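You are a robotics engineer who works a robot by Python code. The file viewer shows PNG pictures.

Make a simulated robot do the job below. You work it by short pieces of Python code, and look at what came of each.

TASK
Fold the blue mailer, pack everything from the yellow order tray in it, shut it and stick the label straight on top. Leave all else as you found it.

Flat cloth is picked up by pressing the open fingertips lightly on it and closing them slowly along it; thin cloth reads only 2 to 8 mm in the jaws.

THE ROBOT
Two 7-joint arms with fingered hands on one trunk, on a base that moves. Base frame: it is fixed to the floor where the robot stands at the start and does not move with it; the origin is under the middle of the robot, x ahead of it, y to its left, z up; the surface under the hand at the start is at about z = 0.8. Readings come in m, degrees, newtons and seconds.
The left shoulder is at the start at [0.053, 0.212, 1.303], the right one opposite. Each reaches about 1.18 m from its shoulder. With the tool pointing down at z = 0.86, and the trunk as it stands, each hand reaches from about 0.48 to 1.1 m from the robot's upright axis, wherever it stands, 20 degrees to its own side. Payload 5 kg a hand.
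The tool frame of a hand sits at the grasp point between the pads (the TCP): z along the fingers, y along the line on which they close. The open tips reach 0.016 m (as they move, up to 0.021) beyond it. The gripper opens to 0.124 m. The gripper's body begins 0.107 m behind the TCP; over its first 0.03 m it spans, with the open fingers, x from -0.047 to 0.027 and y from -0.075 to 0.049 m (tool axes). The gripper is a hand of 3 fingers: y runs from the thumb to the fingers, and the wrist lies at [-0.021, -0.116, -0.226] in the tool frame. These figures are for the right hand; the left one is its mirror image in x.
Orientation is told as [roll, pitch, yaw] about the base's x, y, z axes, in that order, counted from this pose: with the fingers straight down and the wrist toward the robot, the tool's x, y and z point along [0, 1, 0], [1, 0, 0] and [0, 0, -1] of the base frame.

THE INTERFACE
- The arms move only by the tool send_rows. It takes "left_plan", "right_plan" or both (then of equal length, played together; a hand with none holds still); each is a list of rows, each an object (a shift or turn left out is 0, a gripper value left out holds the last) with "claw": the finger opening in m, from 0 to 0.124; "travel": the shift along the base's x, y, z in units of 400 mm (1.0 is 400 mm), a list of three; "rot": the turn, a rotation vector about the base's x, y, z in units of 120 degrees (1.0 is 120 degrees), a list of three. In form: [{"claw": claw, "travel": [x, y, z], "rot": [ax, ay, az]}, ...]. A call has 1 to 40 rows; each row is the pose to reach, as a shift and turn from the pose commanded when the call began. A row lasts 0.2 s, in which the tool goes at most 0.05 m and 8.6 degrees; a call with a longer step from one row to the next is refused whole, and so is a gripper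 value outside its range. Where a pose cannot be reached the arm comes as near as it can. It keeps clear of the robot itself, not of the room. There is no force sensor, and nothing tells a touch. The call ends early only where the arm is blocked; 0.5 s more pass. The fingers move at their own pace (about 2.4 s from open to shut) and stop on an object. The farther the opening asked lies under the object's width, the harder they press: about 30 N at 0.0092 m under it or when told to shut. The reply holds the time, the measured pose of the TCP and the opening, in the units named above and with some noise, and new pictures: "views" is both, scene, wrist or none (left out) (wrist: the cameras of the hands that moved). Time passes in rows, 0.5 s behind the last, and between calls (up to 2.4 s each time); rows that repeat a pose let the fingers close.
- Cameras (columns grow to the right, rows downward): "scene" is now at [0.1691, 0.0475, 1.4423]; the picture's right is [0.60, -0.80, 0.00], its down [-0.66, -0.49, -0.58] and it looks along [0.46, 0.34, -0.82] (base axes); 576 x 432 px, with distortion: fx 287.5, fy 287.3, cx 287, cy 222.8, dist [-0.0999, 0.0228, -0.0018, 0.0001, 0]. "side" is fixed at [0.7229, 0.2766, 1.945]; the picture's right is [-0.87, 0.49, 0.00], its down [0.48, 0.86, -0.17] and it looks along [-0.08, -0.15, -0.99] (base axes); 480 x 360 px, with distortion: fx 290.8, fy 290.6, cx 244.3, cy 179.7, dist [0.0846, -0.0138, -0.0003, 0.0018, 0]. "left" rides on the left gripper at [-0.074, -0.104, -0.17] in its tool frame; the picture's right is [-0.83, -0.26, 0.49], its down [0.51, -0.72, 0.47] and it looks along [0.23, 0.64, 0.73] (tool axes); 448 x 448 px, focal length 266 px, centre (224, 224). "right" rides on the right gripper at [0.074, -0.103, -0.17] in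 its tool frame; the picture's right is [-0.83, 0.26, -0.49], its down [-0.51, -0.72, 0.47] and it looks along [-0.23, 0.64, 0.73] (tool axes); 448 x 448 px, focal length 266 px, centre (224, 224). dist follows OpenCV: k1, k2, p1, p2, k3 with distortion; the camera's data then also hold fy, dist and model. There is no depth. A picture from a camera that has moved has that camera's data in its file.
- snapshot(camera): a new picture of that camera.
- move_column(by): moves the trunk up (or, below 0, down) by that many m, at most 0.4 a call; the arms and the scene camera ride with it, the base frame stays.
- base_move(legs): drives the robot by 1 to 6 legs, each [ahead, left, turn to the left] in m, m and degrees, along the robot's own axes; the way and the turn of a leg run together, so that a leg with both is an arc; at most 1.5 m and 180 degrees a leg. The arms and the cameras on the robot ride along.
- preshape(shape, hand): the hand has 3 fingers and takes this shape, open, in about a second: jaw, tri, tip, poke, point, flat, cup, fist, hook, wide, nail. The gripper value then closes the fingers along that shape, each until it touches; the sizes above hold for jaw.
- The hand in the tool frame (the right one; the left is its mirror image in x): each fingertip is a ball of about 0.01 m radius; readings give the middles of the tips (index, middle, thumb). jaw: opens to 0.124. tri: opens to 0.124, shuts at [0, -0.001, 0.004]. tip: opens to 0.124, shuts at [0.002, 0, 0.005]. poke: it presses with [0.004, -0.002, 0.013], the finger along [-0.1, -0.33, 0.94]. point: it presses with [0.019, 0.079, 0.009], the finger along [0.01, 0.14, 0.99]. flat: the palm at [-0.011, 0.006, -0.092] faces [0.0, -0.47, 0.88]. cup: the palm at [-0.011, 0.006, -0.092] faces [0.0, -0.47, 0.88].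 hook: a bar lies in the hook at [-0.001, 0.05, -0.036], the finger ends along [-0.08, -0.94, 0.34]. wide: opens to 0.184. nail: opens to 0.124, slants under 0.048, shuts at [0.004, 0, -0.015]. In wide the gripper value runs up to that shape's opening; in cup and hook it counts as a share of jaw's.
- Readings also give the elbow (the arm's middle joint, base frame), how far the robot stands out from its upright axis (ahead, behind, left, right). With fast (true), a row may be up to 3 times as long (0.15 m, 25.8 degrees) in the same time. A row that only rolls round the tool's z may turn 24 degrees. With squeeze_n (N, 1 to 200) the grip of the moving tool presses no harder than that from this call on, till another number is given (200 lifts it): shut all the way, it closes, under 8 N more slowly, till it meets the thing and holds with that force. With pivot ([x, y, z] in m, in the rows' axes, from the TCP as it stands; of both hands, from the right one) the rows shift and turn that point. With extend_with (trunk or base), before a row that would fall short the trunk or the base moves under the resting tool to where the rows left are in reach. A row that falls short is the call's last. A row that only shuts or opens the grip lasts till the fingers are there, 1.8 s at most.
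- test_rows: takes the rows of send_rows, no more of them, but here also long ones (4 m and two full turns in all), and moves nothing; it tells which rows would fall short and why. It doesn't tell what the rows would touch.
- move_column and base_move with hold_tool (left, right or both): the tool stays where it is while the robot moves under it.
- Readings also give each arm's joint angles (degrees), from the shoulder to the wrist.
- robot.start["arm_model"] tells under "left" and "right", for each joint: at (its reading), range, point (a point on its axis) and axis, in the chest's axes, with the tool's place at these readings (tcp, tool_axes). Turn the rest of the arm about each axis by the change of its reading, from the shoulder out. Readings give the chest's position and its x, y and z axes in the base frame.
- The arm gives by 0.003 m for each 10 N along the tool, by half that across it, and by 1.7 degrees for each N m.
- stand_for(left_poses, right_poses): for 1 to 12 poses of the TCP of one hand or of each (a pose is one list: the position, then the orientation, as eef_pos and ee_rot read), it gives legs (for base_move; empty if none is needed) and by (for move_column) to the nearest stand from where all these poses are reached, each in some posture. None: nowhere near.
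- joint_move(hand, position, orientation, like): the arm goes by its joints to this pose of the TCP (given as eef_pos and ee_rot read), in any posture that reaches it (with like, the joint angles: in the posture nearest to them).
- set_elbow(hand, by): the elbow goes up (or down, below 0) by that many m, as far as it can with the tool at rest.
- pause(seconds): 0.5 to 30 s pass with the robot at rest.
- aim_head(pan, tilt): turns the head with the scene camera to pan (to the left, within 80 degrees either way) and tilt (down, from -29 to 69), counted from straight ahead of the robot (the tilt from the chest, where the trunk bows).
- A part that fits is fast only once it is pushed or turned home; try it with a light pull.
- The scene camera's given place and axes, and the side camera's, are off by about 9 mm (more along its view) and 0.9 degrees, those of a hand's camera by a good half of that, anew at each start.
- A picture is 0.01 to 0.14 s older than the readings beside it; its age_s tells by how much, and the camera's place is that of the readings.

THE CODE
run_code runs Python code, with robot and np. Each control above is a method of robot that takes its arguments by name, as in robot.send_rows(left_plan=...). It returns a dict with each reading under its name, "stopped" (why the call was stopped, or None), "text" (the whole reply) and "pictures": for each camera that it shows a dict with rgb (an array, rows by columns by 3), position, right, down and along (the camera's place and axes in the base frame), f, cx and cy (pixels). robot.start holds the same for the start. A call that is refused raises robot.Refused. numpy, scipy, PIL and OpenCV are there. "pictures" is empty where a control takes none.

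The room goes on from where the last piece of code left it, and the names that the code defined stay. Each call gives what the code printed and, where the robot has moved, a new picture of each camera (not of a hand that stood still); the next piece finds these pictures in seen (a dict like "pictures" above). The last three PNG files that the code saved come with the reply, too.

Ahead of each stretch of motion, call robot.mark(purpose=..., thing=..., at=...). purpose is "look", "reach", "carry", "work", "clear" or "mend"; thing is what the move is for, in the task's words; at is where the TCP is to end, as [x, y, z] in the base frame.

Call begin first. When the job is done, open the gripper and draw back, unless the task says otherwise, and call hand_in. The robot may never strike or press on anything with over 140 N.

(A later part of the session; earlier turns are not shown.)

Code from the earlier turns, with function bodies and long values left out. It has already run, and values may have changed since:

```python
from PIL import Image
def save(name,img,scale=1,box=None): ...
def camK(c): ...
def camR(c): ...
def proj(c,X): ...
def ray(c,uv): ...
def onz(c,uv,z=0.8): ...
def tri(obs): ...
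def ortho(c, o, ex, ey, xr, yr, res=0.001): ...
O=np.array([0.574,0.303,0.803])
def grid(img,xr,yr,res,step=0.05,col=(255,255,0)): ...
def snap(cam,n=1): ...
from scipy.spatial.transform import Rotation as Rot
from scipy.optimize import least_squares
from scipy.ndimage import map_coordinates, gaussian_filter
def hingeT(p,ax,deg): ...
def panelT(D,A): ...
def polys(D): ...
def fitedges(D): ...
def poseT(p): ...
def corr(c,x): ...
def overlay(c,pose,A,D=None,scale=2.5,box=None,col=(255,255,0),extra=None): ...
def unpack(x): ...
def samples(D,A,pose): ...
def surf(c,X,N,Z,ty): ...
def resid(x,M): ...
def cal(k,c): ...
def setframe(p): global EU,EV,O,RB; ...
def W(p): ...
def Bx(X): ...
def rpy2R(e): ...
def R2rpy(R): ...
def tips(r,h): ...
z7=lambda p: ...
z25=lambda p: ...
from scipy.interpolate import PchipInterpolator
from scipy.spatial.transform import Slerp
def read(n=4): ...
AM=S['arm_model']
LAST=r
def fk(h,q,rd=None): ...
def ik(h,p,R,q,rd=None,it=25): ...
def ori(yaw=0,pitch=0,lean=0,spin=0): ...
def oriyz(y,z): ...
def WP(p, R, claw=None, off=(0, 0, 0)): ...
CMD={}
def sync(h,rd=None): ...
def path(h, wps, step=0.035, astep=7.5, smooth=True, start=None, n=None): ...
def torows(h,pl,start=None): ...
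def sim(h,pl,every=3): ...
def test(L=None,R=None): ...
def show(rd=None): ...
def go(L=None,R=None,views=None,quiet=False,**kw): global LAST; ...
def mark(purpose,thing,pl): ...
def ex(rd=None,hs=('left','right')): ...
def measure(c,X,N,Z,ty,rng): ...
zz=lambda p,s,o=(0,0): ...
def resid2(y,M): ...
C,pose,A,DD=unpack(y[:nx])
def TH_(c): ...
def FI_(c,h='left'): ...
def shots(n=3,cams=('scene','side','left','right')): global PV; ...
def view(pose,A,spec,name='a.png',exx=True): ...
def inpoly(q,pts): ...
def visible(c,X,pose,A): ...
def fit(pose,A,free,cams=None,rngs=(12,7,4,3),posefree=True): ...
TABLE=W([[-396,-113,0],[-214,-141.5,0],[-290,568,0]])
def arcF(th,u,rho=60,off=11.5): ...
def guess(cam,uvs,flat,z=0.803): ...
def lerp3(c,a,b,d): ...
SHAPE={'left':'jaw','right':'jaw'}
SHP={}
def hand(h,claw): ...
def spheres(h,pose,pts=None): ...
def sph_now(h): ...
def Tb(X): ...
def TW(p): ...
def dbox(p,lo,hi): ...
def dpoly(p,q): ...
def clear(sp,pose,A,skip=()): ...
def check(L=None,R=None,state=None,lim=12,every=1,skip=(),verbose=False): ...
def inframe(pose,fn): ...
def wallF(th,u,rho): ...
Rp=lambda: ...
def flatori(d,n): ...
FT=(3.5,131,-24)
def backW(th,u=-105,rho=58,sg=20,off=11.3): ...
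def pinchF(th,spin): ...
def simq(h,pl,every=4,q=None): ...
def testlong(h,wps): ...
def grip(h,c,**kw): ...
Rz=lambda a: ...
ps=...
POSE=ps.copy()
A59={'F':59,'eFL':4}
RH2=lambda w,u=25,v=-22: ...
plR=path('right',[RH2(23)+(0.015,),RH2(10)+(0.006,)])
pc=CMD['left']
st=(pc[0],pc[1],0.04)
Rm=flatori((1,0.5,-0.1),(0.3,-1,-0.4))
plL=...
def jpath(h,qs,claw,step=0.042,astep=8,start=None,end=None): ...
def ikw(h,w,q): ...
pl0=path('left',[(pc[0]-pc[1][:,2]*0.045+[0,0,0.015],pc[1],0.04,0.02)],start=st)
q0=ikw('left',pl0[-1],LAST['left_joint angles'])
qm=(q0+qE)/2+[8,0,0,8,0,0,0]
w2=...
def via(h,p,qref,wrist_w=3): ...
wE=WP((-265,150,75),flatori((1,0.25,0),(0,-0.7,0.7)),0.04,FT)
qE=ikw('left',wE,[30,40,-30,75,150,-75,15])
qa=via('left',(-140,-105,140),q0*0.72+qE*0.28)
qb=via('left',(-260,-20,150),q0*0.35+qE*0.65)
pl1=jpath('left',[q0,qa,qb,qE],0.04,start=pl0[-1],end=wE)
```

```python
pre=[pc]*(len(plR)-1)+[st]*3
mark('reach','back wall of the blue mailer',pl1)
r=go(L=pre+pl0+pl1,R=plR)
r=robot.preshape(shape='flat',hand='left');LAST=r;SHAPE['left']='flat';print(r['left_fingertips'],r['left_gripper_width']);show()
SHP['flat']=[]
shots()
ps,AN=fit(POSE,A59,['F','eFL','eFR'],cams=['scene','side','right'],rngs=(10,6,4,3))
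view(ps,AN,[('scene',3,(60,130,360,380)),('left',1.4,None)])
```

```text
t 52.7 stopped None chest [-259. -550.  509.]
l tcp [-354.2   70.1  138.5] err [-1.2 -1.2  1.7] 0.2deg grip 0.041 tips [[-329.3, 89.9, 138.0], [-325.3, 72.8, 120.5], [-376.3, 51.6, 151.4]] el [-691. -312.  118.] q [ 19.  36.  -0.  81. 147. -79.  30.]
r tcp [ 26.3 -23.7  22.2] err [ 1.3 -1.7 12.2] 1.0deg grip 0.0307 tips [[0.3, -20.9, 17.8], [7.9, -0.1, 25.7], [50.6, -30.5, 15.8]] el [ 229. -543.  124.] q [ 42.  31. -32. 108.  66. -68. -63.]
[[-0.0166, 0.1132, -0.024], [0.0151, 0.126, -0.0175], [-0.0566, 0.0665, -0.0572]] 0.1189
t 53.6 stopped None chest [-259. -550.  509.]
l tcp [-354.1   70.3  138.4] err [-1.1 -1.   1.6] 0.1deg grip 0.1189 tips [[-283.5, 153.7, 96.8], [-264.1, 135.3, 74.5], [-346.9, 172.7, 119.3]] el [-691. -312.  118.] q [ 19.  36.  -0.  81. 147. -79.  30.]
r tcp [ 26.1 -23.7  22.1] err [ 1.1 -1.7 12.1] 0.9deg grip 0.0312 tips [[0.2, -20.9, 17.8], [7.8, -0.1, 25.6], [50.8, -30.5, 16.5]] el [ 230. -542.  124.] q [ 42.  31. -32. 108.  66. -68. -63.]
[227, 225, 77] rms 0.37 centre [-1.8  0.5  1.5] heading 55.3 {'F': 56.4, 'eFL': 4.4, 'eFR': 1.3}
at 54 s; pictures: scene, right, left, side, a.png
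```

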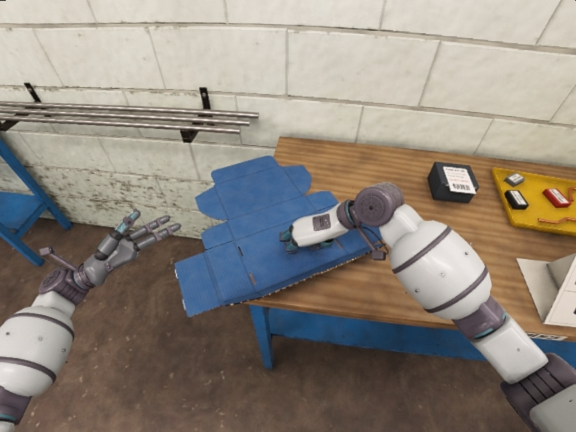

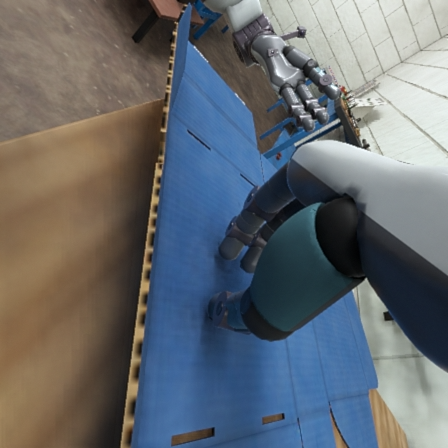

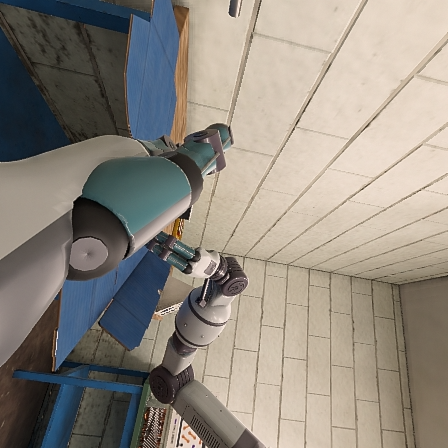

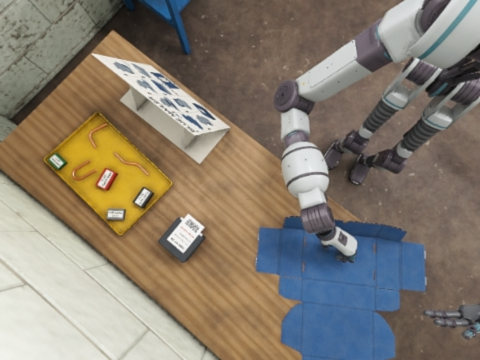

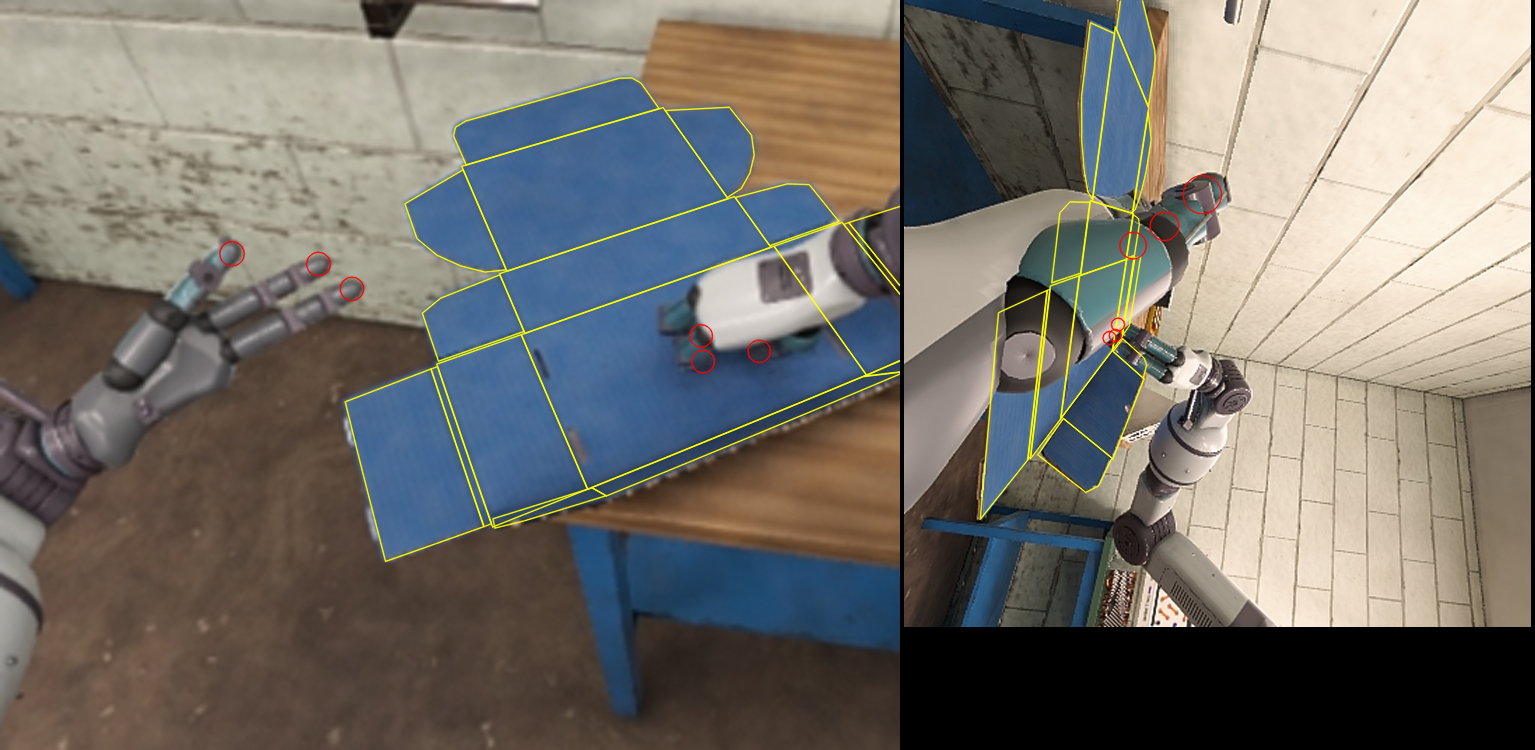

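```python
POSE=ps.copy();setframe(POSE)
def chain(nm,a,b,rs): return [(nm+k,*(np.array(a)+(np.array(b)-np.array(a))*f),r_) for k,f,r_ in rs]
fs=[('tip',0,10),('dip',0.22,12),('mid',0.36,10),('pip',0.5,13),('prox',0.75,12),('mcp',1,14)]
SHP['flat']=chain('ix',(16.6,113.2,-24),(11,28,-86),fs)+chain('md',(-15.1,126,-17.5),(-15,36,-84),fs)+chain('th',(56.6,66.5,-57.2),(8,-38,-108),[('tip',0,10),('ip',.2,14),('prox',.35,12),('mcp',.5,15),('mid',.75,20),('base',1,20)])
FT=(15.1,126,-17.5)
def backW(th,u=-100,rho=64,sg=None,off=11.3):
    if sg is None: sg=np.interp(th,[0,90,175],[7,12,18])
    t=np.radians(th);a=np.array([0,np.cos(t),np.sin(t)]);m=np.array([0,-np.sin(t),np.cos(t)]);s=np.radians(sg);U=np.array([1.,0,0])
    return WP(np.array([u,DD['b'],1.3])+rho*a-off*m,flatori(np.cos(s)*U+np.sin(s)*m,m),None,FT)
A56={'F':56.5,'eFL':4.4}
plA=path('left',[WP((-248,156,5),flatori((1,0.05,0.05),(0,-0.2,1)),None,FT),WP((-215,153,-38),flatori((1,0,0.1),(0,0,1)),None,FT),WP((-112,151,-28),flatori((1,0,0.12),(0,0,1)),None,FT),backW(0)+(0.012,)],step=0.03)
ths=np.arange(7.5,121,7.5)
plB=[backW(a)[:2]+(CMD['left'][2],) for a in ths]
Rr2=Rot.from_rotvec(CMD['right'][1][:,0]*np.radians(-2)).as_matrix()@CMD['right'][1]
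print('y axis of right tool',Bx(O+Rr2[:,1]*0.001),Bx(O+CMD['right'][1][:,1]*0.001))
check(plA,None,(POSE,A56),lim=14,skip=('tip','dip'),verbose=4)
print('--');check(plA[-1:]+plB,[(np.array(LAST['right_eef_pos']),CMD['right'][1],0.03)],lambda i:(POSE,dict(A56,B=np.r_[0,ths][i])),lim=8,skip=('tip',),verbose=4)
t=test(L=plA+plB)
e_=[(X,r_) for X,r_ in zip(*sph_now('left')[1:])]
Image.fromarray(np.hstack([overlay(PV['scene'],None,{},scale=4,box=(0,190,200,340),extra=e_),overlay(PV['right'],None,{},scale=4,box=(200,0,360,150),extra=e_)])).save('a.png')
```

```text
y axis of right tool [-0.9  0.3  0.1] [-0.9  0.3  0.1]
0  l q[ 22  36  -2  76 149 -82  35] el[-302 -454  116] r:thip-base 9
1  r:thip-base 9
2  r:thip-base 9
3  r:thip-base 9
4  l q[ 31  32 -11  57 157 -90  54] el[-280 -386  107] r:thip-base 9
5  r:thip-base 9
6  r:thip-base 9
7  r:thip-base 9
8  l q[ 38  24 -16  48 156 -90  57] el[-223 -319   91] r:thip-base 9
9  r:thip-base 9
10  r:thip-base 9
11  l q[ 37  22 -16  53 156 -84  58] el[-212 -321   84] l:mdmid-B 13 l:mdmid-eBL 11 l:ixmid-dL 12 r:thip-base 9
--
0  l q[ 37  23 -17  53 157 -84  58] el[-214 -321   85] r q[ 42  31 -32 107  67 -69 -63] el[ 600 -171  124] l:mddip-B 5 l:mddip-eBL 6 l:ixdip-dL 6
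1  l:mddip-B 5 l:mddip-eBL 6 l:ixdip-dL 6
2  l:mddip-B 5 l:mddip-eBL 6 l:ixdip-dL 6
3  l:mddip-B 5 l:mddip-eBL 6 l:ixdip-dL 6
4  l q[ 44  23 -18  48 148 -98  35] el[-225 -275  108] r q[ 42  31 -32 107  67 -69 -63] el[ 600 -171  124] l:mddip-B 5 l:mddip-eBL 6 l:ixdip-dL 7
5  l:mddip-B 6 l:mddip-eBL 7 l:ixdip-dL 7
6  l:mddip-B 6 l:mddip-eBL 7 l:ixdip-dL 7
7  l:mddip-B 6 l:mddip-eBL 7 l:ixdip-dL 7
8  l q[  46   26  -19   53  136 -102   13] el[-247 -267  125] r q[ 42  31 -32 107  67 -69 -63] el[ 600 -171  124] l:mddip-B 6 l:mddip-eBL 7 l:ixdip-dL 8
9  l:mddip-B 6 l:mddip-eBL 7 l:ixdip-dL 8
10  l:mddip-B 6 l:mddip-eBL 7
11  l:mddip-B 6 l:mddip-eBL 8
12  l q[ 45  30 -19  67 124 -99  -6] el[-277 -290  133] r q[ 42  31 -32 107  67 -69 -63] el[ 600 -171  124] l:mddip-B 7 l:mddip-eBL 8
13  l:mddip-B 7 l:mddip-eBL 8
14  l:mddip-B 7
15  l:mddip-B 7
16  l q[ 40  35 -19  83 110 -91 -22] el[-305 -330  139] r q[ 42  31 -32 107  67 -69 -63] el[ 600 -171  124] l:mddip-B 7
every row is in reach
left fingertips at the last pose, as now bent (base frame): [[0.406, 0.64, 0.891], [0.426, 0.643, 0.864], [0.361, 0.668, 0.937]]
at 54 s; pictures: scene, side, a.png
```

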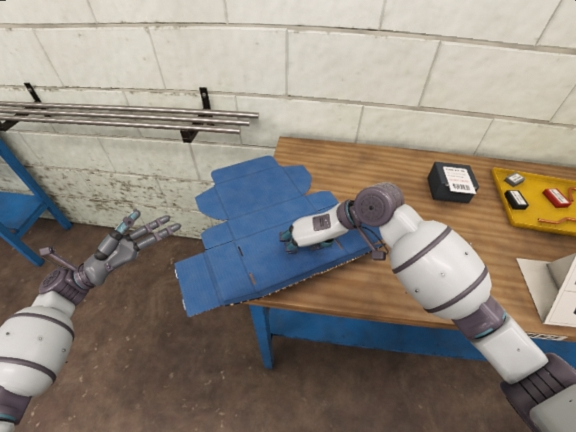

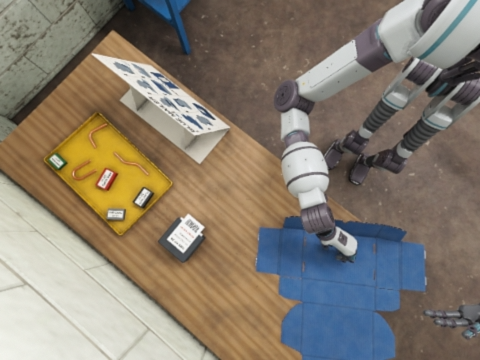

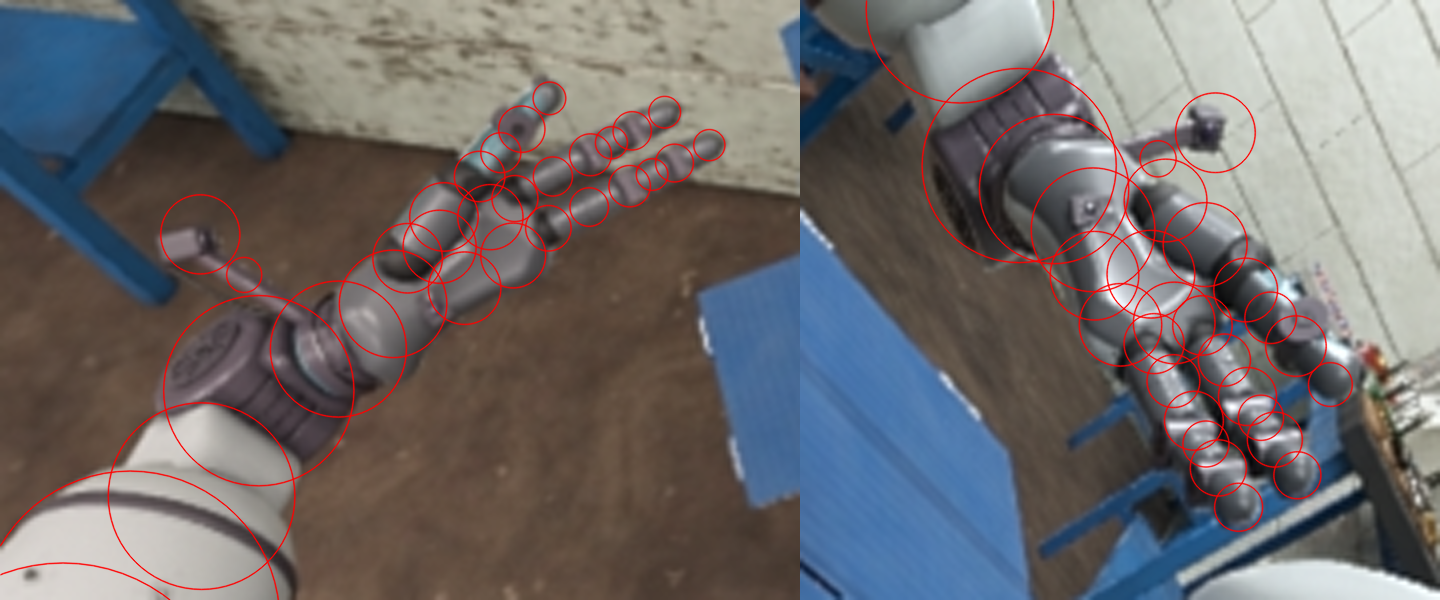

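```python
Rc=CMD['right'][1]
cands=[Rot.from_rotvec(Rc[:,0]*np.radians(a)).as_matrix()@Rc for a in(-2,2)]
Rr2=min(cands,key=lambda R:R[2,1])
plR=path('right',[(CMD['right'][0]+[0,0,0.002],Rr2,None)],n=3)
mark('work','back wall of the blue mailer',plB)
r=go(L=plA+plB,R=plR)
shots()
ps,AN=fit(POSE,dict(A56,B=118),['F','B','lid','eBL','eBR','dL'],cams=['scene','side','right'],rngs=(15,10,6,4,3))
view(ps,AN,[('scene',3,(100,130,400,380)),('side',3,(240,150,480,360))])
```

```text
t 59.7 stopped None chest [-265. -546.  512.]
l tcp [-219.3   15.3   52.8] err [-1.2 -0.5  0.9] 0.4deg grip 0.1189 tips [[-111.0, 62.7, 98.6], [-97.4, 72.6, 67.0], [-166.2, 52.4, 133.6]] el [-595. -196.  113.] q [ 39.  30. -12.  83. 104. -96. -20.]
r tcp [ 27.  -26.4  23.2] err [ 0.6 -3.5 11.2] 0.4deg grip 0.0297 tips [[1.2, -22.9, 18.2], [9.3, -2.2, 26.0], [51.5, -34.2, 16.9]] el [ 221. -541.  122.] q [ 43.  31. -33. 108.  64. -69. -61.]
[166, 71, 71] rms 0.59 centre [-1.6 -3.3  1.5] heading 56.5 {'F': 56.8, 'eFL': 4.4, 'B': 104.6, 'lid': 17.4, 'eBL': -0.0, 'eBR': 7.6, 'dL': 0.0}
at 60 s; pictures: scene, left, side, a.png
```

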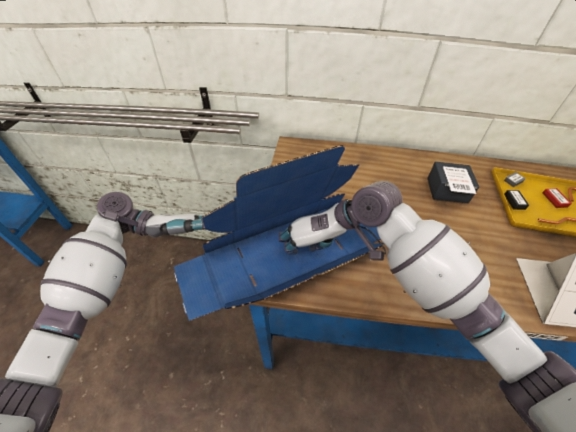

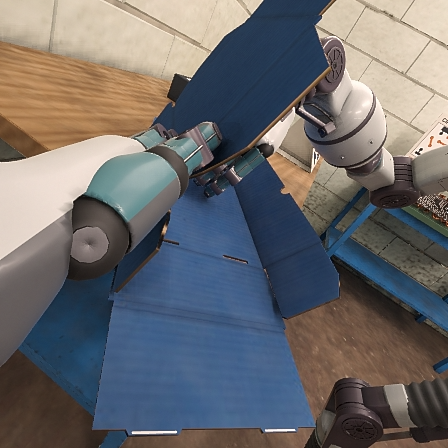

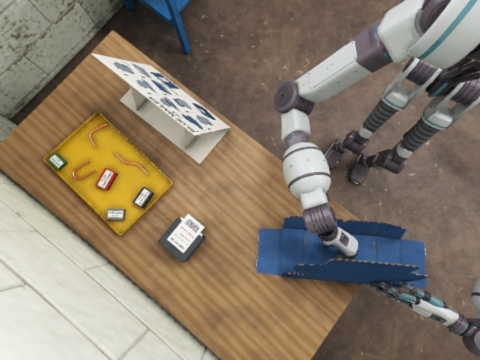

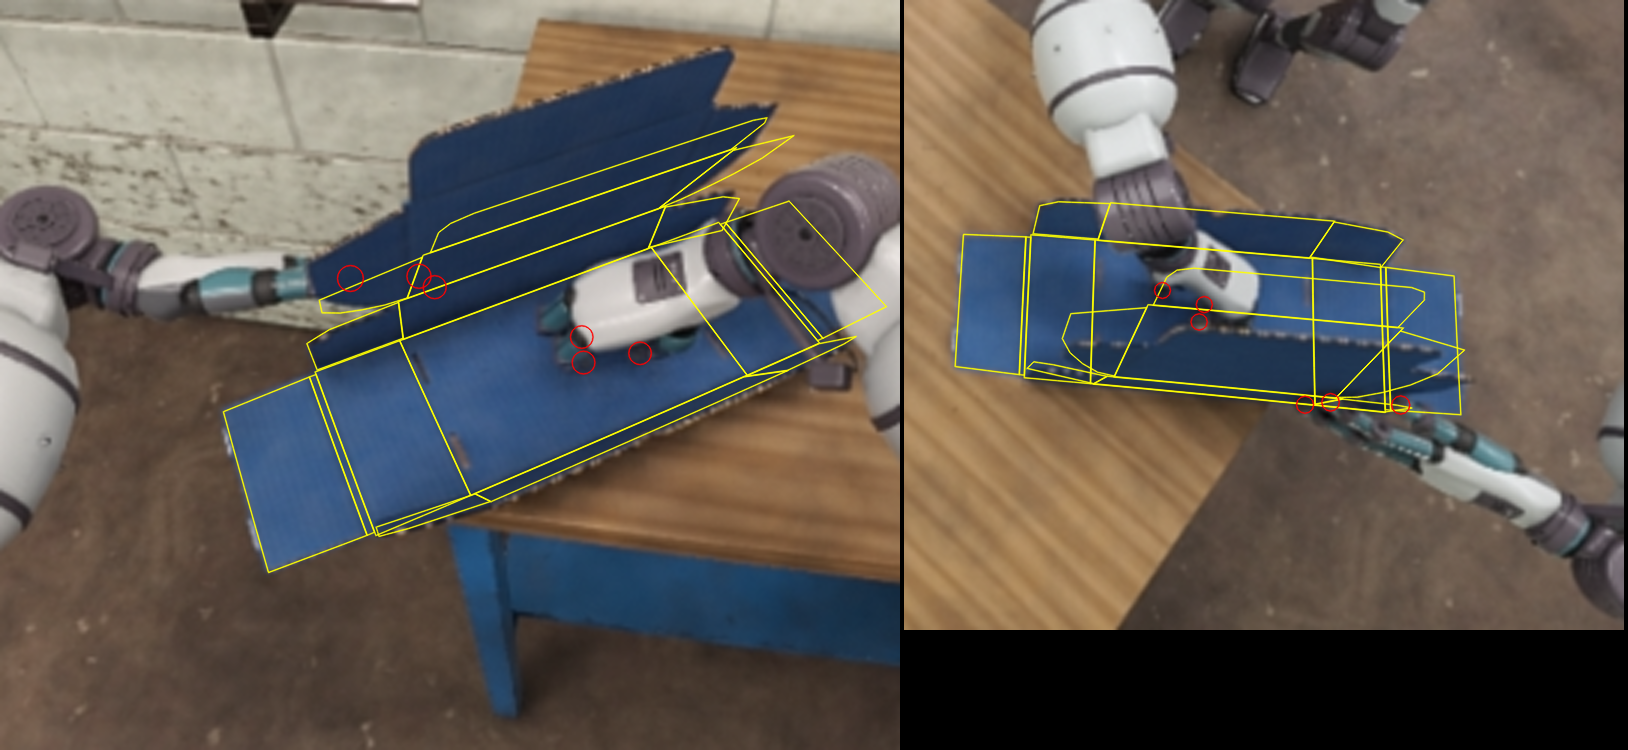

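```python
import inspect
_m=measure
def measure(c,X,N,Z,ty,rng):
    Y=surf(c,X,N,Z,ty);uv=proj(c,Y);Tn=np.cross(Z,N)
    t2=proj(c,Y+Tn*0.001)-uv;t2/=np.linalg.norm(t2,axis=1,keepdims=True)+1e-9;n2=np.c_[t2[:,1],-t2[:,0]]
    dn=proj(c,Y+N*0.001)-uv;sg=np.einsum('ij,ij->i',dn,n2);n2*=np.sign(sg)[:,None];ppm=np.abs(sg)
    ppm0=c['f']*0.001/np.maximum((Y-c['position'])@c['along'],0.02)
    im=c['rgb'].astype(float);wood=(im[...,0]-im[...,2])/(im[...,0]+im[...,2]+20);lum=np.log(im.mean(2)+5)
    Hh,Ww=lum.shape;out=[]
    for i in range(len(X)):
        if not(5<uv[i,0]<Ww-5 and 5<uv[i,1]<Hh-5) or ppm[i]<0.2*ppm0[i]:continue
        hw=max(2,ppm[i]*{'o':2.5,'c':2.5,'s':4.5}[ty[i]]);m=int(round(hw*4))
        R=max(rng*ppm0[i],1.2)+m/4;s=np.arange(-R,R+.01,0.25);tt=np.arange(-2,2.1,1)*max(1,ppm[i])
        G=uv[i]+s[:,None,None]*n2[i]+tt[None,:,None]*t2[i]
        w=map_coordinates(wood,[G[...,1],G[...,0]],order=3,prefilter=False,mode='nearest').mean(1)
        if ty[i]=='o':
            g=np.gradient(w);k=np.argmax(g[m:-m])+m
            if not(w[k-m]<-0.15 and w[min(k+m,len(w)-1)]>-0.02):continue
        elif ty[i]=='s':
            g=gaussian_filter(w,m/3);k=np.argmax(g[m:-m])+m
            if not(w[k]-max(w[0],w[-1])>0.15 and w[0]<-0.15 and w[-1]<-0.1):continue
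        else:
            l=map_coordinates(lum,[G[...,1],G[...,0]],order=3,prefilter=False,mode='nearest').mean(1)
            l=gaussian_filter(l,m/6)
            g=np.zeros(len(l));g[m:-m]=np.minimum(l[:-2*m],l[2*m:])-l[m:-m];k=np.argmax(g)
            if g[k]<0.015 or w.max()>-0.2:continue
        if k<=m or k>=len(s)-m-1:continue
        dd=0.5*(g[k-1]-g[k+1])/(g[k-1]-2*g[k]+g[k+1]-1e-12)
        out.append((i,*(uv[i]+(s[k]+0.25*dd)*n2[i]),*n2[i]))
    return np.array(out)
ps,AN=fit(ps,dict(A56,B=106,lid=2),['F','B','lid','eBL','eBR','dL'],cams=['scene','side','left'],rngs=(15,10,6,4,3))
view(ps,AN,[('scene',3,(150,130,400,340)),('left',1.5,None)]);print(LAST['left_fingertips'])
```

```text
[131, 94, 146] rms 0.62 centre [-1.4 -5.3  1.5] heading 56.5 {'F': 59.2, 'eFL': 4.4, 'B': 104.2, 'lid': 3.9, 'eBL': -0.2, 'eBR': -2.9, 'dL': 3.1}
[[-0.0165, 0.1206, -0.0356], [0.0158, 0.1321, -0.0253], [-0.0518, 0.069, -0.0573]]
at 60 s; pictures: a.png
```

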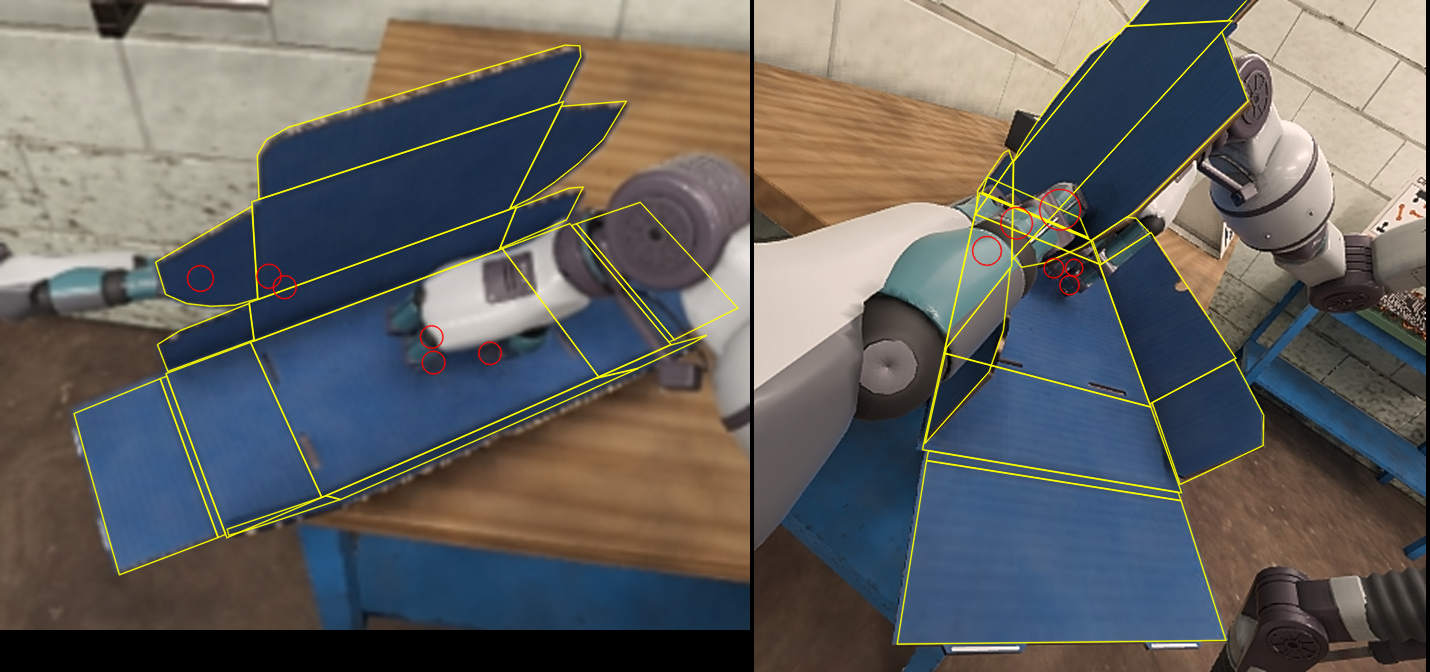

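```python
POSE=ps.copy();setframe(POSE)
def backW2(th,tho,sg,u=-97,rho=60,off=11.3):
    t=np.radians(th);a=np.array([0,np.cos(t),np.sin(t)]);m=np.array([0,-np.sin(t),np.cos(t)]);s=np.radians(sg);U=np.array([1.,0,0])
    t=np.radians(tho);mo=np.array([0,-np.sin(t),np.cos(t)])
    return WP(np.array([u,DD['b'],1.3])+rho*a-off*m,flatori(np.cos(s)*U+np.sin(s)*mo,mo),CMD['left'][2],FT)
tb3=(0,-25.5,2.8)
thumb=Bx(CMD['right'][0]+CMD['right'][1]@np.array(tb3)*0.001);print('thumb cmd',thumb,Bx(tips(LAST,'right')))
Rx=lambda a:RB@Rot.from_euler('x',a,degrees=True).as_matrix()@RB.T
Rr3=Rx(18)@CMD['right'][1]
plR=path('right',[WP(thumb+[0,0,1.5],Rr3,None,tb3)],n=6)
plL=path('left',[backW2(128,120,18),backW2(140,128,21),backW2(150,136,23)],n=7)
act=lambda pl:[(p+[0,0,0.009],R,c) for p,R,c in pl]
check(plL,act(plR),lambda i:(POSE,dict(A56,B=104+(i+1)*31/7,lid=4)),lim=12,skip=('tip','dip','mid'),verbose=6)
Rr4=ori(yaw=60,pitch=5)
plR2=path('right',[WP(thumb+[15,0,24],Rr3,None,tb3)+(0.012,),WP((215,-35,34),Rx(10)@Rr2,None,tb3),WP((280,-25,28),Rr4,None,tb3),WP((285,-25,9),Rr4,None,tb3)+(0.008,)],start=plR[-1])
print('--');check([plL[-1]],plR2,(POSE,dict(A56,B=135,lid=4)),lim=14,skip=('tip','dip','mid'),verbose=6)
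plL2=path('left',[backW2(160,144,24),backW2(175,153,25),backW2(190,160,26)],start=plL[-1],n=6)
print('--');check([(p+[0,0,0.012],R,c) for p,R,c in plL2],[plR2[-1]],lambda i:(POSE,dict(A56,B=135+(i+1)*6.2,lid=min(4,162-135-(i+1)*6.2))),lim=12,skip=('tip','dip'),verbose=6)
t=test(L=plL+plL2,R=plR+plR2)
```

```text
thumb cmd [ 51.2 -26.5   7.2] [[  2.2 -17.6  18.2]
 [ 10.7   2.9  26. ]
 [ 52.3 -30.   16.9]]
0  l q[ 39  30 -13  83 103 -97 -20] el[-274 -328  119] r q[ 41  31 -32 109  64 -66 -63] el[ 602 -178  124] l:mdpip-B 9 l:mdpip-eBL 1 l:ixpip-dL 0
1  l:mdpip-B 9 l:mdpip-eBL 2 l:ixpip-dL 2
2  l:mdpip-B 10 l:mdpip-eBL 3 l:ixpip-dL 5
3  l:mdpip-B 11 l:mdpip-eBL 5 l:ixpip-dL 7
4  l:mdpip-eBL 7 l:ixpip-dL 10
5  l:mdpip-eBL 9 r:palm-lid 5 r:wrist-tuck 6
6  l q[ 38  33 -15  91  94 -94 -26] el[-290 -341  126] r q[ 33  33 -29 113  65 -52 -75] el[ 625 -232  111] l:mdpip-eBL 10 r:palm-lid -10 r:wrist-tuck -16 r:flange-dR 7
--
0  l q[ 38  33 -15  91  94 -94 -26] el[-290 -341  126] r q[ 33  33 -29 113  65 -53 -75] el[ 627 -230  113] l:mdpip-eBL 10 r:palm-lid -13 r:wrist-tuck -16 r:flange-dR 5
1  l:mdpip-eBL 10 r:palm-lid -20 r:flange-tuck -20 r:flange-dR 3
2  l:mdpip-eBL 10 r:palm-lid -21 r:flange-tuck -21 r:palm-dR 1
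3  l:mdpip-eBL 10 r:palm-lid -23 r:palm-tuck -12 r:palm-dR -12
4  l:mdpip-eBL 10 r:palm-lid -17 r:palm-tuck 13 r:palm-dR -21
5  l:mdpip-eBL 10 r:mdpip-lid -2 r:palm-dR -16
6  l q[ 38  33 -15  91  94 -94 -26] el[-290 -341  126] r q[ 43  41 -24  98  83 -65 -82] el[ 673 -174  173] l:mdpip-eBL 10 r:palm-dR -12
7  l:mdpip-eBL 10 r:ixmcp-dR -13
8  l:mdpip-eBL 10 r:ixprox-dR -0
9  l:mdpip-eBL 10
10  l:mdpip-eBL 10
11  l:mdpip-eBL 10
12  l q[ 38  33 -15  91  94 -94 -26] el[-290 -341  126] r q[ 58  37 -31  76  86 -82 -72] el[627 -87 208] l:mdpip-eBL 10 r:mdpip-eBR 13
--
0  l q[ 37  34 -15  95  92 -92 -26] el[-296 -347  129] r q[ 57  35 -28  76  84 -84 -72] el[618 -89 198]
5  l q[ 32  36 -17 105  77 -83 -32] el[-306 -386  127] r q[ 57  35 -28  76  84 -84 -72] el[618 -89 198]
every row is in reach
left fingertips at the last pose, as now bent (base frame): [[0.382, 0.586, 0.83], [0.407, 0.603, 0.809], [0.324, 0.594, 0.862]]
right fingertips at the last pose, as now bent (base frame): [[0.662, 0.391, 0.813], [0.683, 0.402, 0.813], [0.691, 0.349, 0.81]]
at 60 s; pictures: scene, side
```

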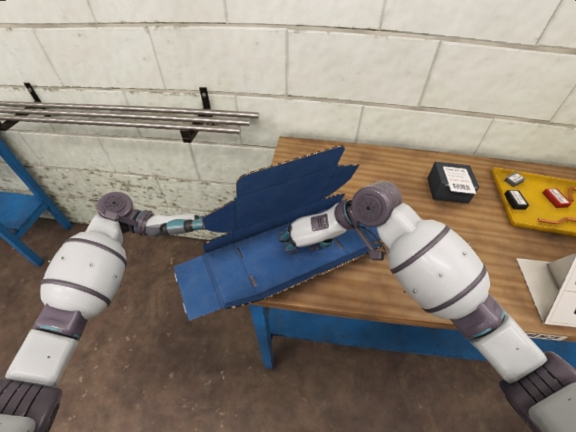

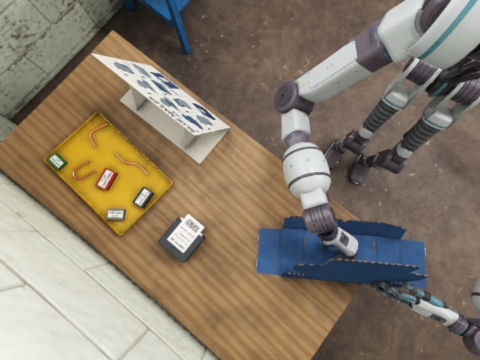

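```python
Rr3=Rx(24)@CMD['right'][1]
plR=path('right',[WP(thumb+[0,0,1],Rr3,None,tb3)],n=6)
plL=path('left',[backW2(128,120,18),backW2(136,126,21),backW2(143,132,23)],n=7)
check(plL,act(plR),lambda i:(POSE,dict(A56,B=104+(i+1)*24/7,lid=4)),lim=14,skip=('tip','dip','mid','pip'))
Rr4=Rx(15)@ori(yaw=60,pitch=5)
plR2=path('right',[WP(thumb+[20,-14,24],Rr3,None,tb3)+(0.012,),WP((225,-45,34),Rr3,None,tb3),WP((283,-35,28),Rr4,None,tb3),WP((287,-35,10),Rr4,None,tb3)+(0.008,)],start=plR[-1])
print('--');check([plL[-1]],plR2,(POSE,dict(A56,B=128,lid=4)),lim=9,skip=('tip','dip'))
plL2=path('left',[backW2(160,144,24),backW2(175,153,25),backW2(190,160,26)],start=plL[-1],n=7)
print('--');check([(p+[0,0,0.012],R,c) for p,R,c in plL2],[plR2[-1]],lambda i:(POSE,dict(A56,B=128+(i+1)*6.3,lid=min(4,162-128-(i+1)*6.3))),lim=12,skip=('tip','dip'))
t=test(L=plL+plL2,R=plR+plR2)
```

```text
0  l:mdprox-eBL 14 l:thip-dL 1
1  l:thip-dL 4
2  l:thip-dL 8
3  l:thip-dL 11
5  r:thbase-F 13
6  r:thbase-F 13
--
0  l:mdmid-B 5 l:mdmid-eBL 5 l:ixmid-dL 8
1  l:mdmid-B 5 l:mdmid-eBL 5 l:ixmid-dL 8
2  l:mdmid-B 5 l:mdmid-eBL 5 l:ixmid-dL 8
3  l:mdmid-B 5 l:mdmid-eBL 5 l:ixmid-dL 8 r:thmid-F 9
4  l:mdmid-B 5 l:mdmid-eBL 5 l:ixmid-dL 8 r:thmid-eFR 8
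5  l:mdmid-B 5 l:mdmid-eBL 5 l:ixmid-dL 8
6  l:mdmid-B 5 l:mdmid-eBL 5 l:ixmid-dL 8
7  l:mdmid-B 5 l:mdmid-eBL 5 l:ixmid-dL 8
8  l:mdmid-B 5 l:mdmid-eBL 5 l:ixmid-dL 8
9  l:mdmid-B 5 l:mdmid-eBL 5 l:ixmid-dL 8
10  l:mdmid-B 5 l:mdmid-eBL 5 l:ixmid-dL 8
11  l:mdmid-B 5 l:mdmid-eBL 5 l:ixmid-dL 8
12  l:mdmid-B 5 l:mdmid-eBL 5 l:ixmid-dL 8
13  l:mdmid-B 5 l:mdmid-eBL 5 l:ixmid-dL 8
--
every row is in reach
left fingertips at the last pose, as now bent (base frame): [[0.382, 0.586, 0.83], [0.407, 0.603, 0.809], [0.324, 0.594, 0.862]]
right fingertips at the last pose, as now bent (base frame): [[0.657, 0.381, 0.819], [0.678, 0.391, 0.824], [0.687, 0.34, 0.811]]
at 60 s; pictures: scene, side
```

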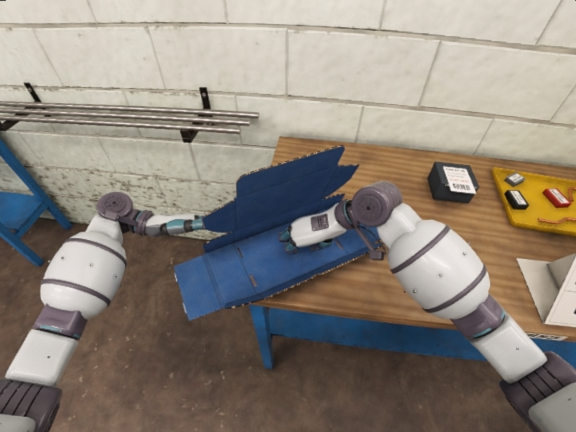

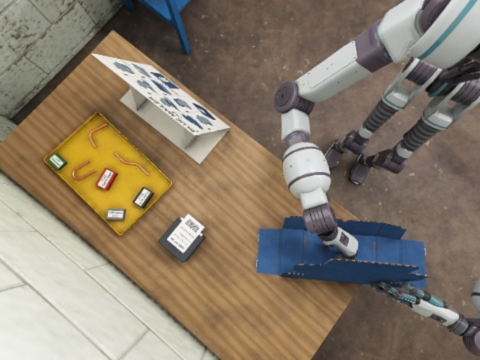

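```python
mark('work','back wall of the blue mailer',plL)
r=go(L=plL,R=plR+[plR[-1]]+plR2)
shots()
ps,AN=fit(POSE,dict(A56,B=126,lid=4),['F','B','lid','dL'],cams=['scene','side','left'],rngs=(15,10,6,4,3))
view(ps,AN,[('scene',3,(150,130,400,340)),('left',1.5,None)]);print(LAST['left_fingertips'])
```

```text
t 64.4 stopped None chest [-275. -535.  512.]
l tcp [-221.1   14.3   39.8] err [-0.   0.3  1.1] 0.6deg grip 0.1189 tips [[-106.4, 33.4, 80.1], [-92.8, 52.4, 52.3], [-157.9, 27.9, 119.9]] el [-612. -173.  128.] q [ 39.  32. -15.  89.  96. -96. -24.]
r tcp [267.2 -27.2  23.5] err [ 2.  -3.   5.4] 0.4deg grip 0.0312 tips [[241.5, -20.8, 22.5], [253.0, -1.0, 28.0], [289.7, -37.3, 15.6]] el [ 292. -560.  193.] q [ 49.  42. -26.  85.  92. -71. -81.]
[75, 156, 179] rms 0.59 centre [-1.   2.2  1.5] heading 56.8 {'F': 54.9, 'eFL': 4.4, 'B': 132.1, 'lid': 3.0, 'dL': 2.9}
[[-0.0173, 0.1181, -0.0298], [0.0161, 0.1312, -0.0241], [-0.0506, 0.069, -0.0572]]
at 64 s; pictures: scene, right, left, side, a.png
```

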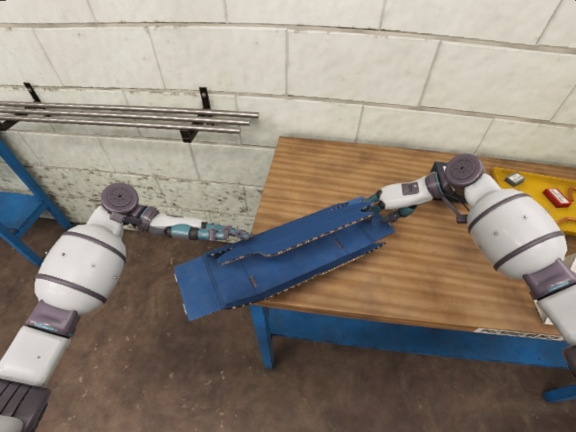

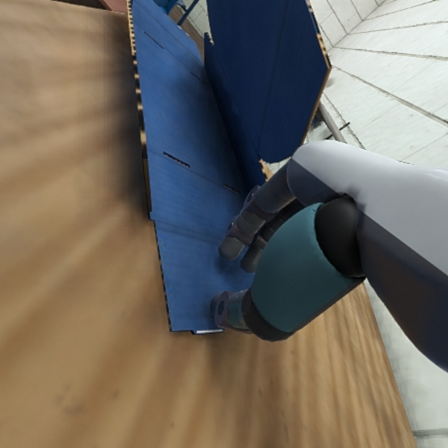

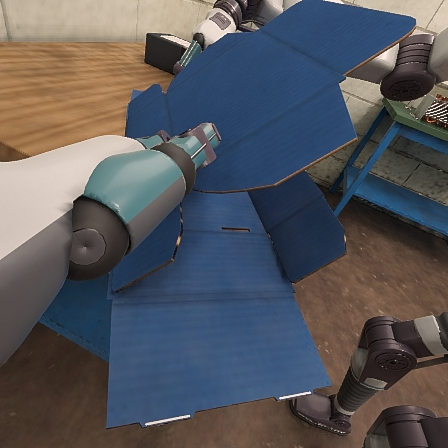

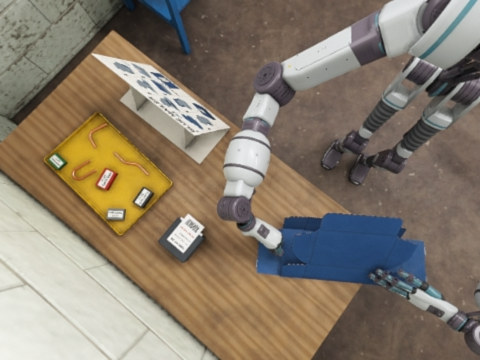

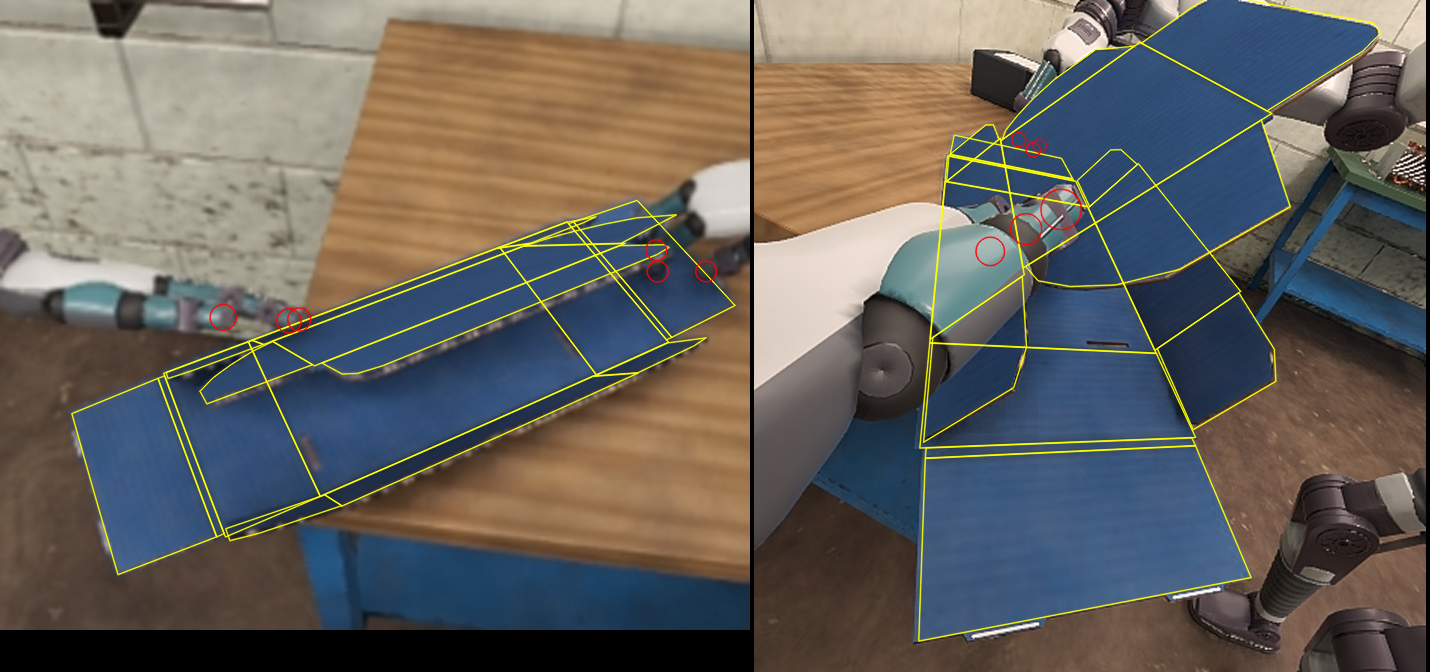

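```python
POSE=ps.copy();setframe(POSE)
plL2=path('left',[backW2(160,144,24),backW2(175,153,25),backW2(191,160,26)],n=7)
mark('work','back wall of the blue mailer',plL2)
r=go(L=plL2)
shots()
ps,AN=fit(POSE,dict(A56,B=172,lid=-10,F=52),['F','B','lid','dL'],cams=['scene','side','left','right'],rngs=(15,10,6,4,3))
view(ps,AN,[('right',1.5,None),('left',1.5,None)]);print(LAST['left_fingertips'])
```

```text
t 66.3 stopped None chest [-278. -537.  510.]
l tcp [-220.6    9.1   -1.4] err [ 1.7  5.5 13. ] 6.3deg grip 0.0 tips [[-103.0, 10.6, 57.8], [-91.1, 37.9, 39.5], [-161.2, -16.1, 78.7]] el [-663. -224.  118.] q [ 30.  36. -13. 104.  81. -79. -36.]
r tcp [266.6 -30.1  24.9] err [ 0.5 -2.4  6.8] 0.6deg grip 0.0302 tips [[240.9, -23.7, 23.8], [252.4, -3.9, 29.4], [289.1, -40.3, 15.1]] el [ 285. -561.  196.] q [ 49.  42. -26.  85.  92. -71. -81.]
[66, 41, 35, 49] rms 0.68 centre [ -0.  -11.    1.5] heading 59.2 {'F': 54.1, 'eFL': 4.4, 'B': 156.9, 'lid': 11.0, 'dL': -3.3}
[[-0.0175, 0.1246, -0.0389], [0.0144, 0.135, -0.0291], [-0.0501, 0.0688, -0.0578]]
at 68 s; pictures: scene, left, side, a.png
```

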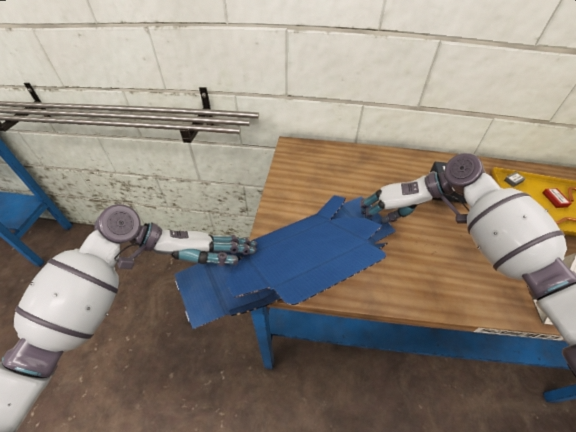

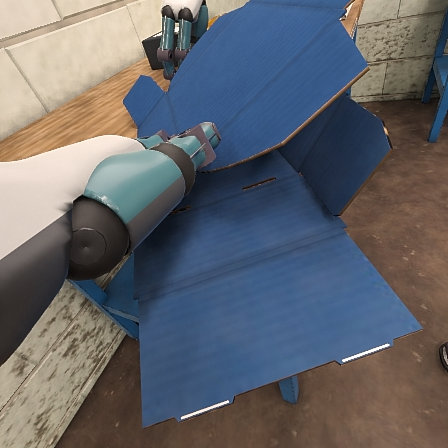

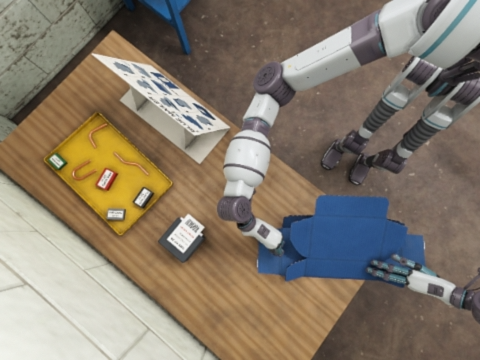

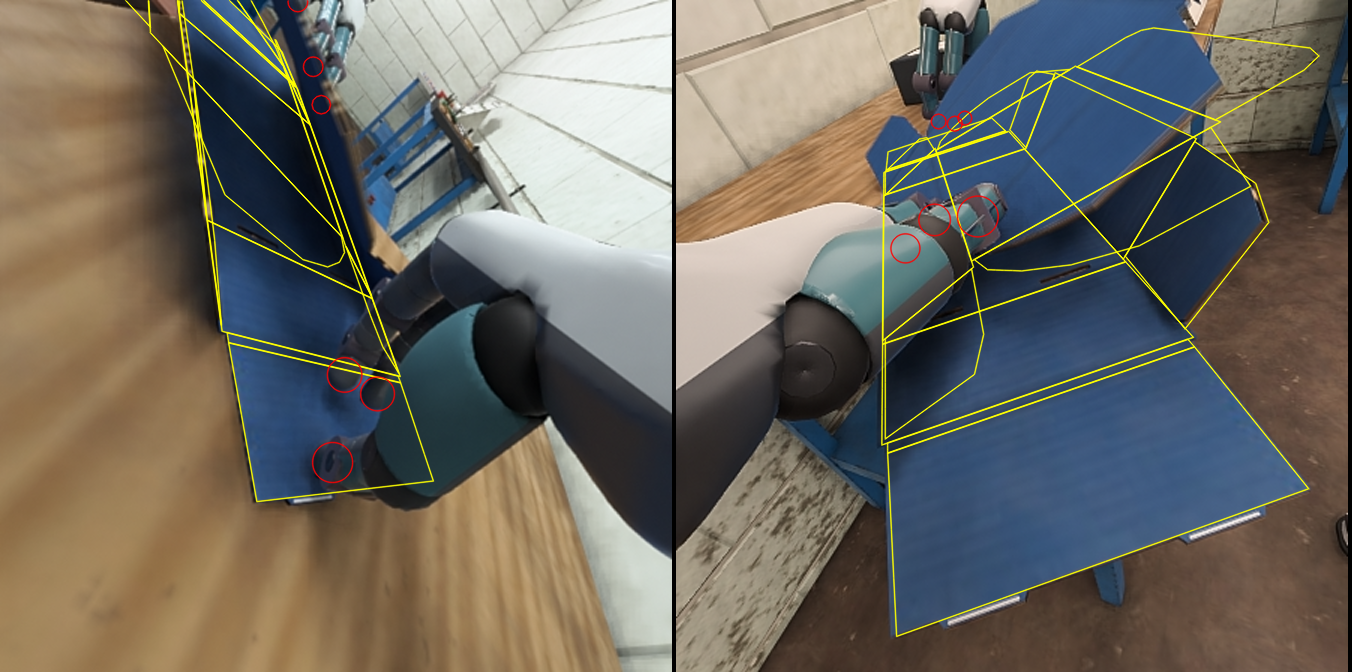

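```python
ps,AN=fit(ps,dict(A56,B=148,lid=2,F=55),['F','B','lid','dL','eBR'],cams=['scene','side','left','right'],rngs=(20,15,10,6,4,3))
view(ps,AN,[('right',1.5,None),('left',1.5,None)]);view(ps,AN,[('scene',3,(150,150,410,340)),('side',3.5,(240,170,450,320))],'b.png')
```

```text
[98, 143, 85, 45] rms 0.65 centre [  0.  -11.1   1.5] heading 59.2 {'F': 53.8, 'eFL': 4.4, 'B': 144.8, 'lid': 2.4, 'dL': 6.6, 'eBR': -13.5}
at 68 s; pictures: a.png, b.png
```

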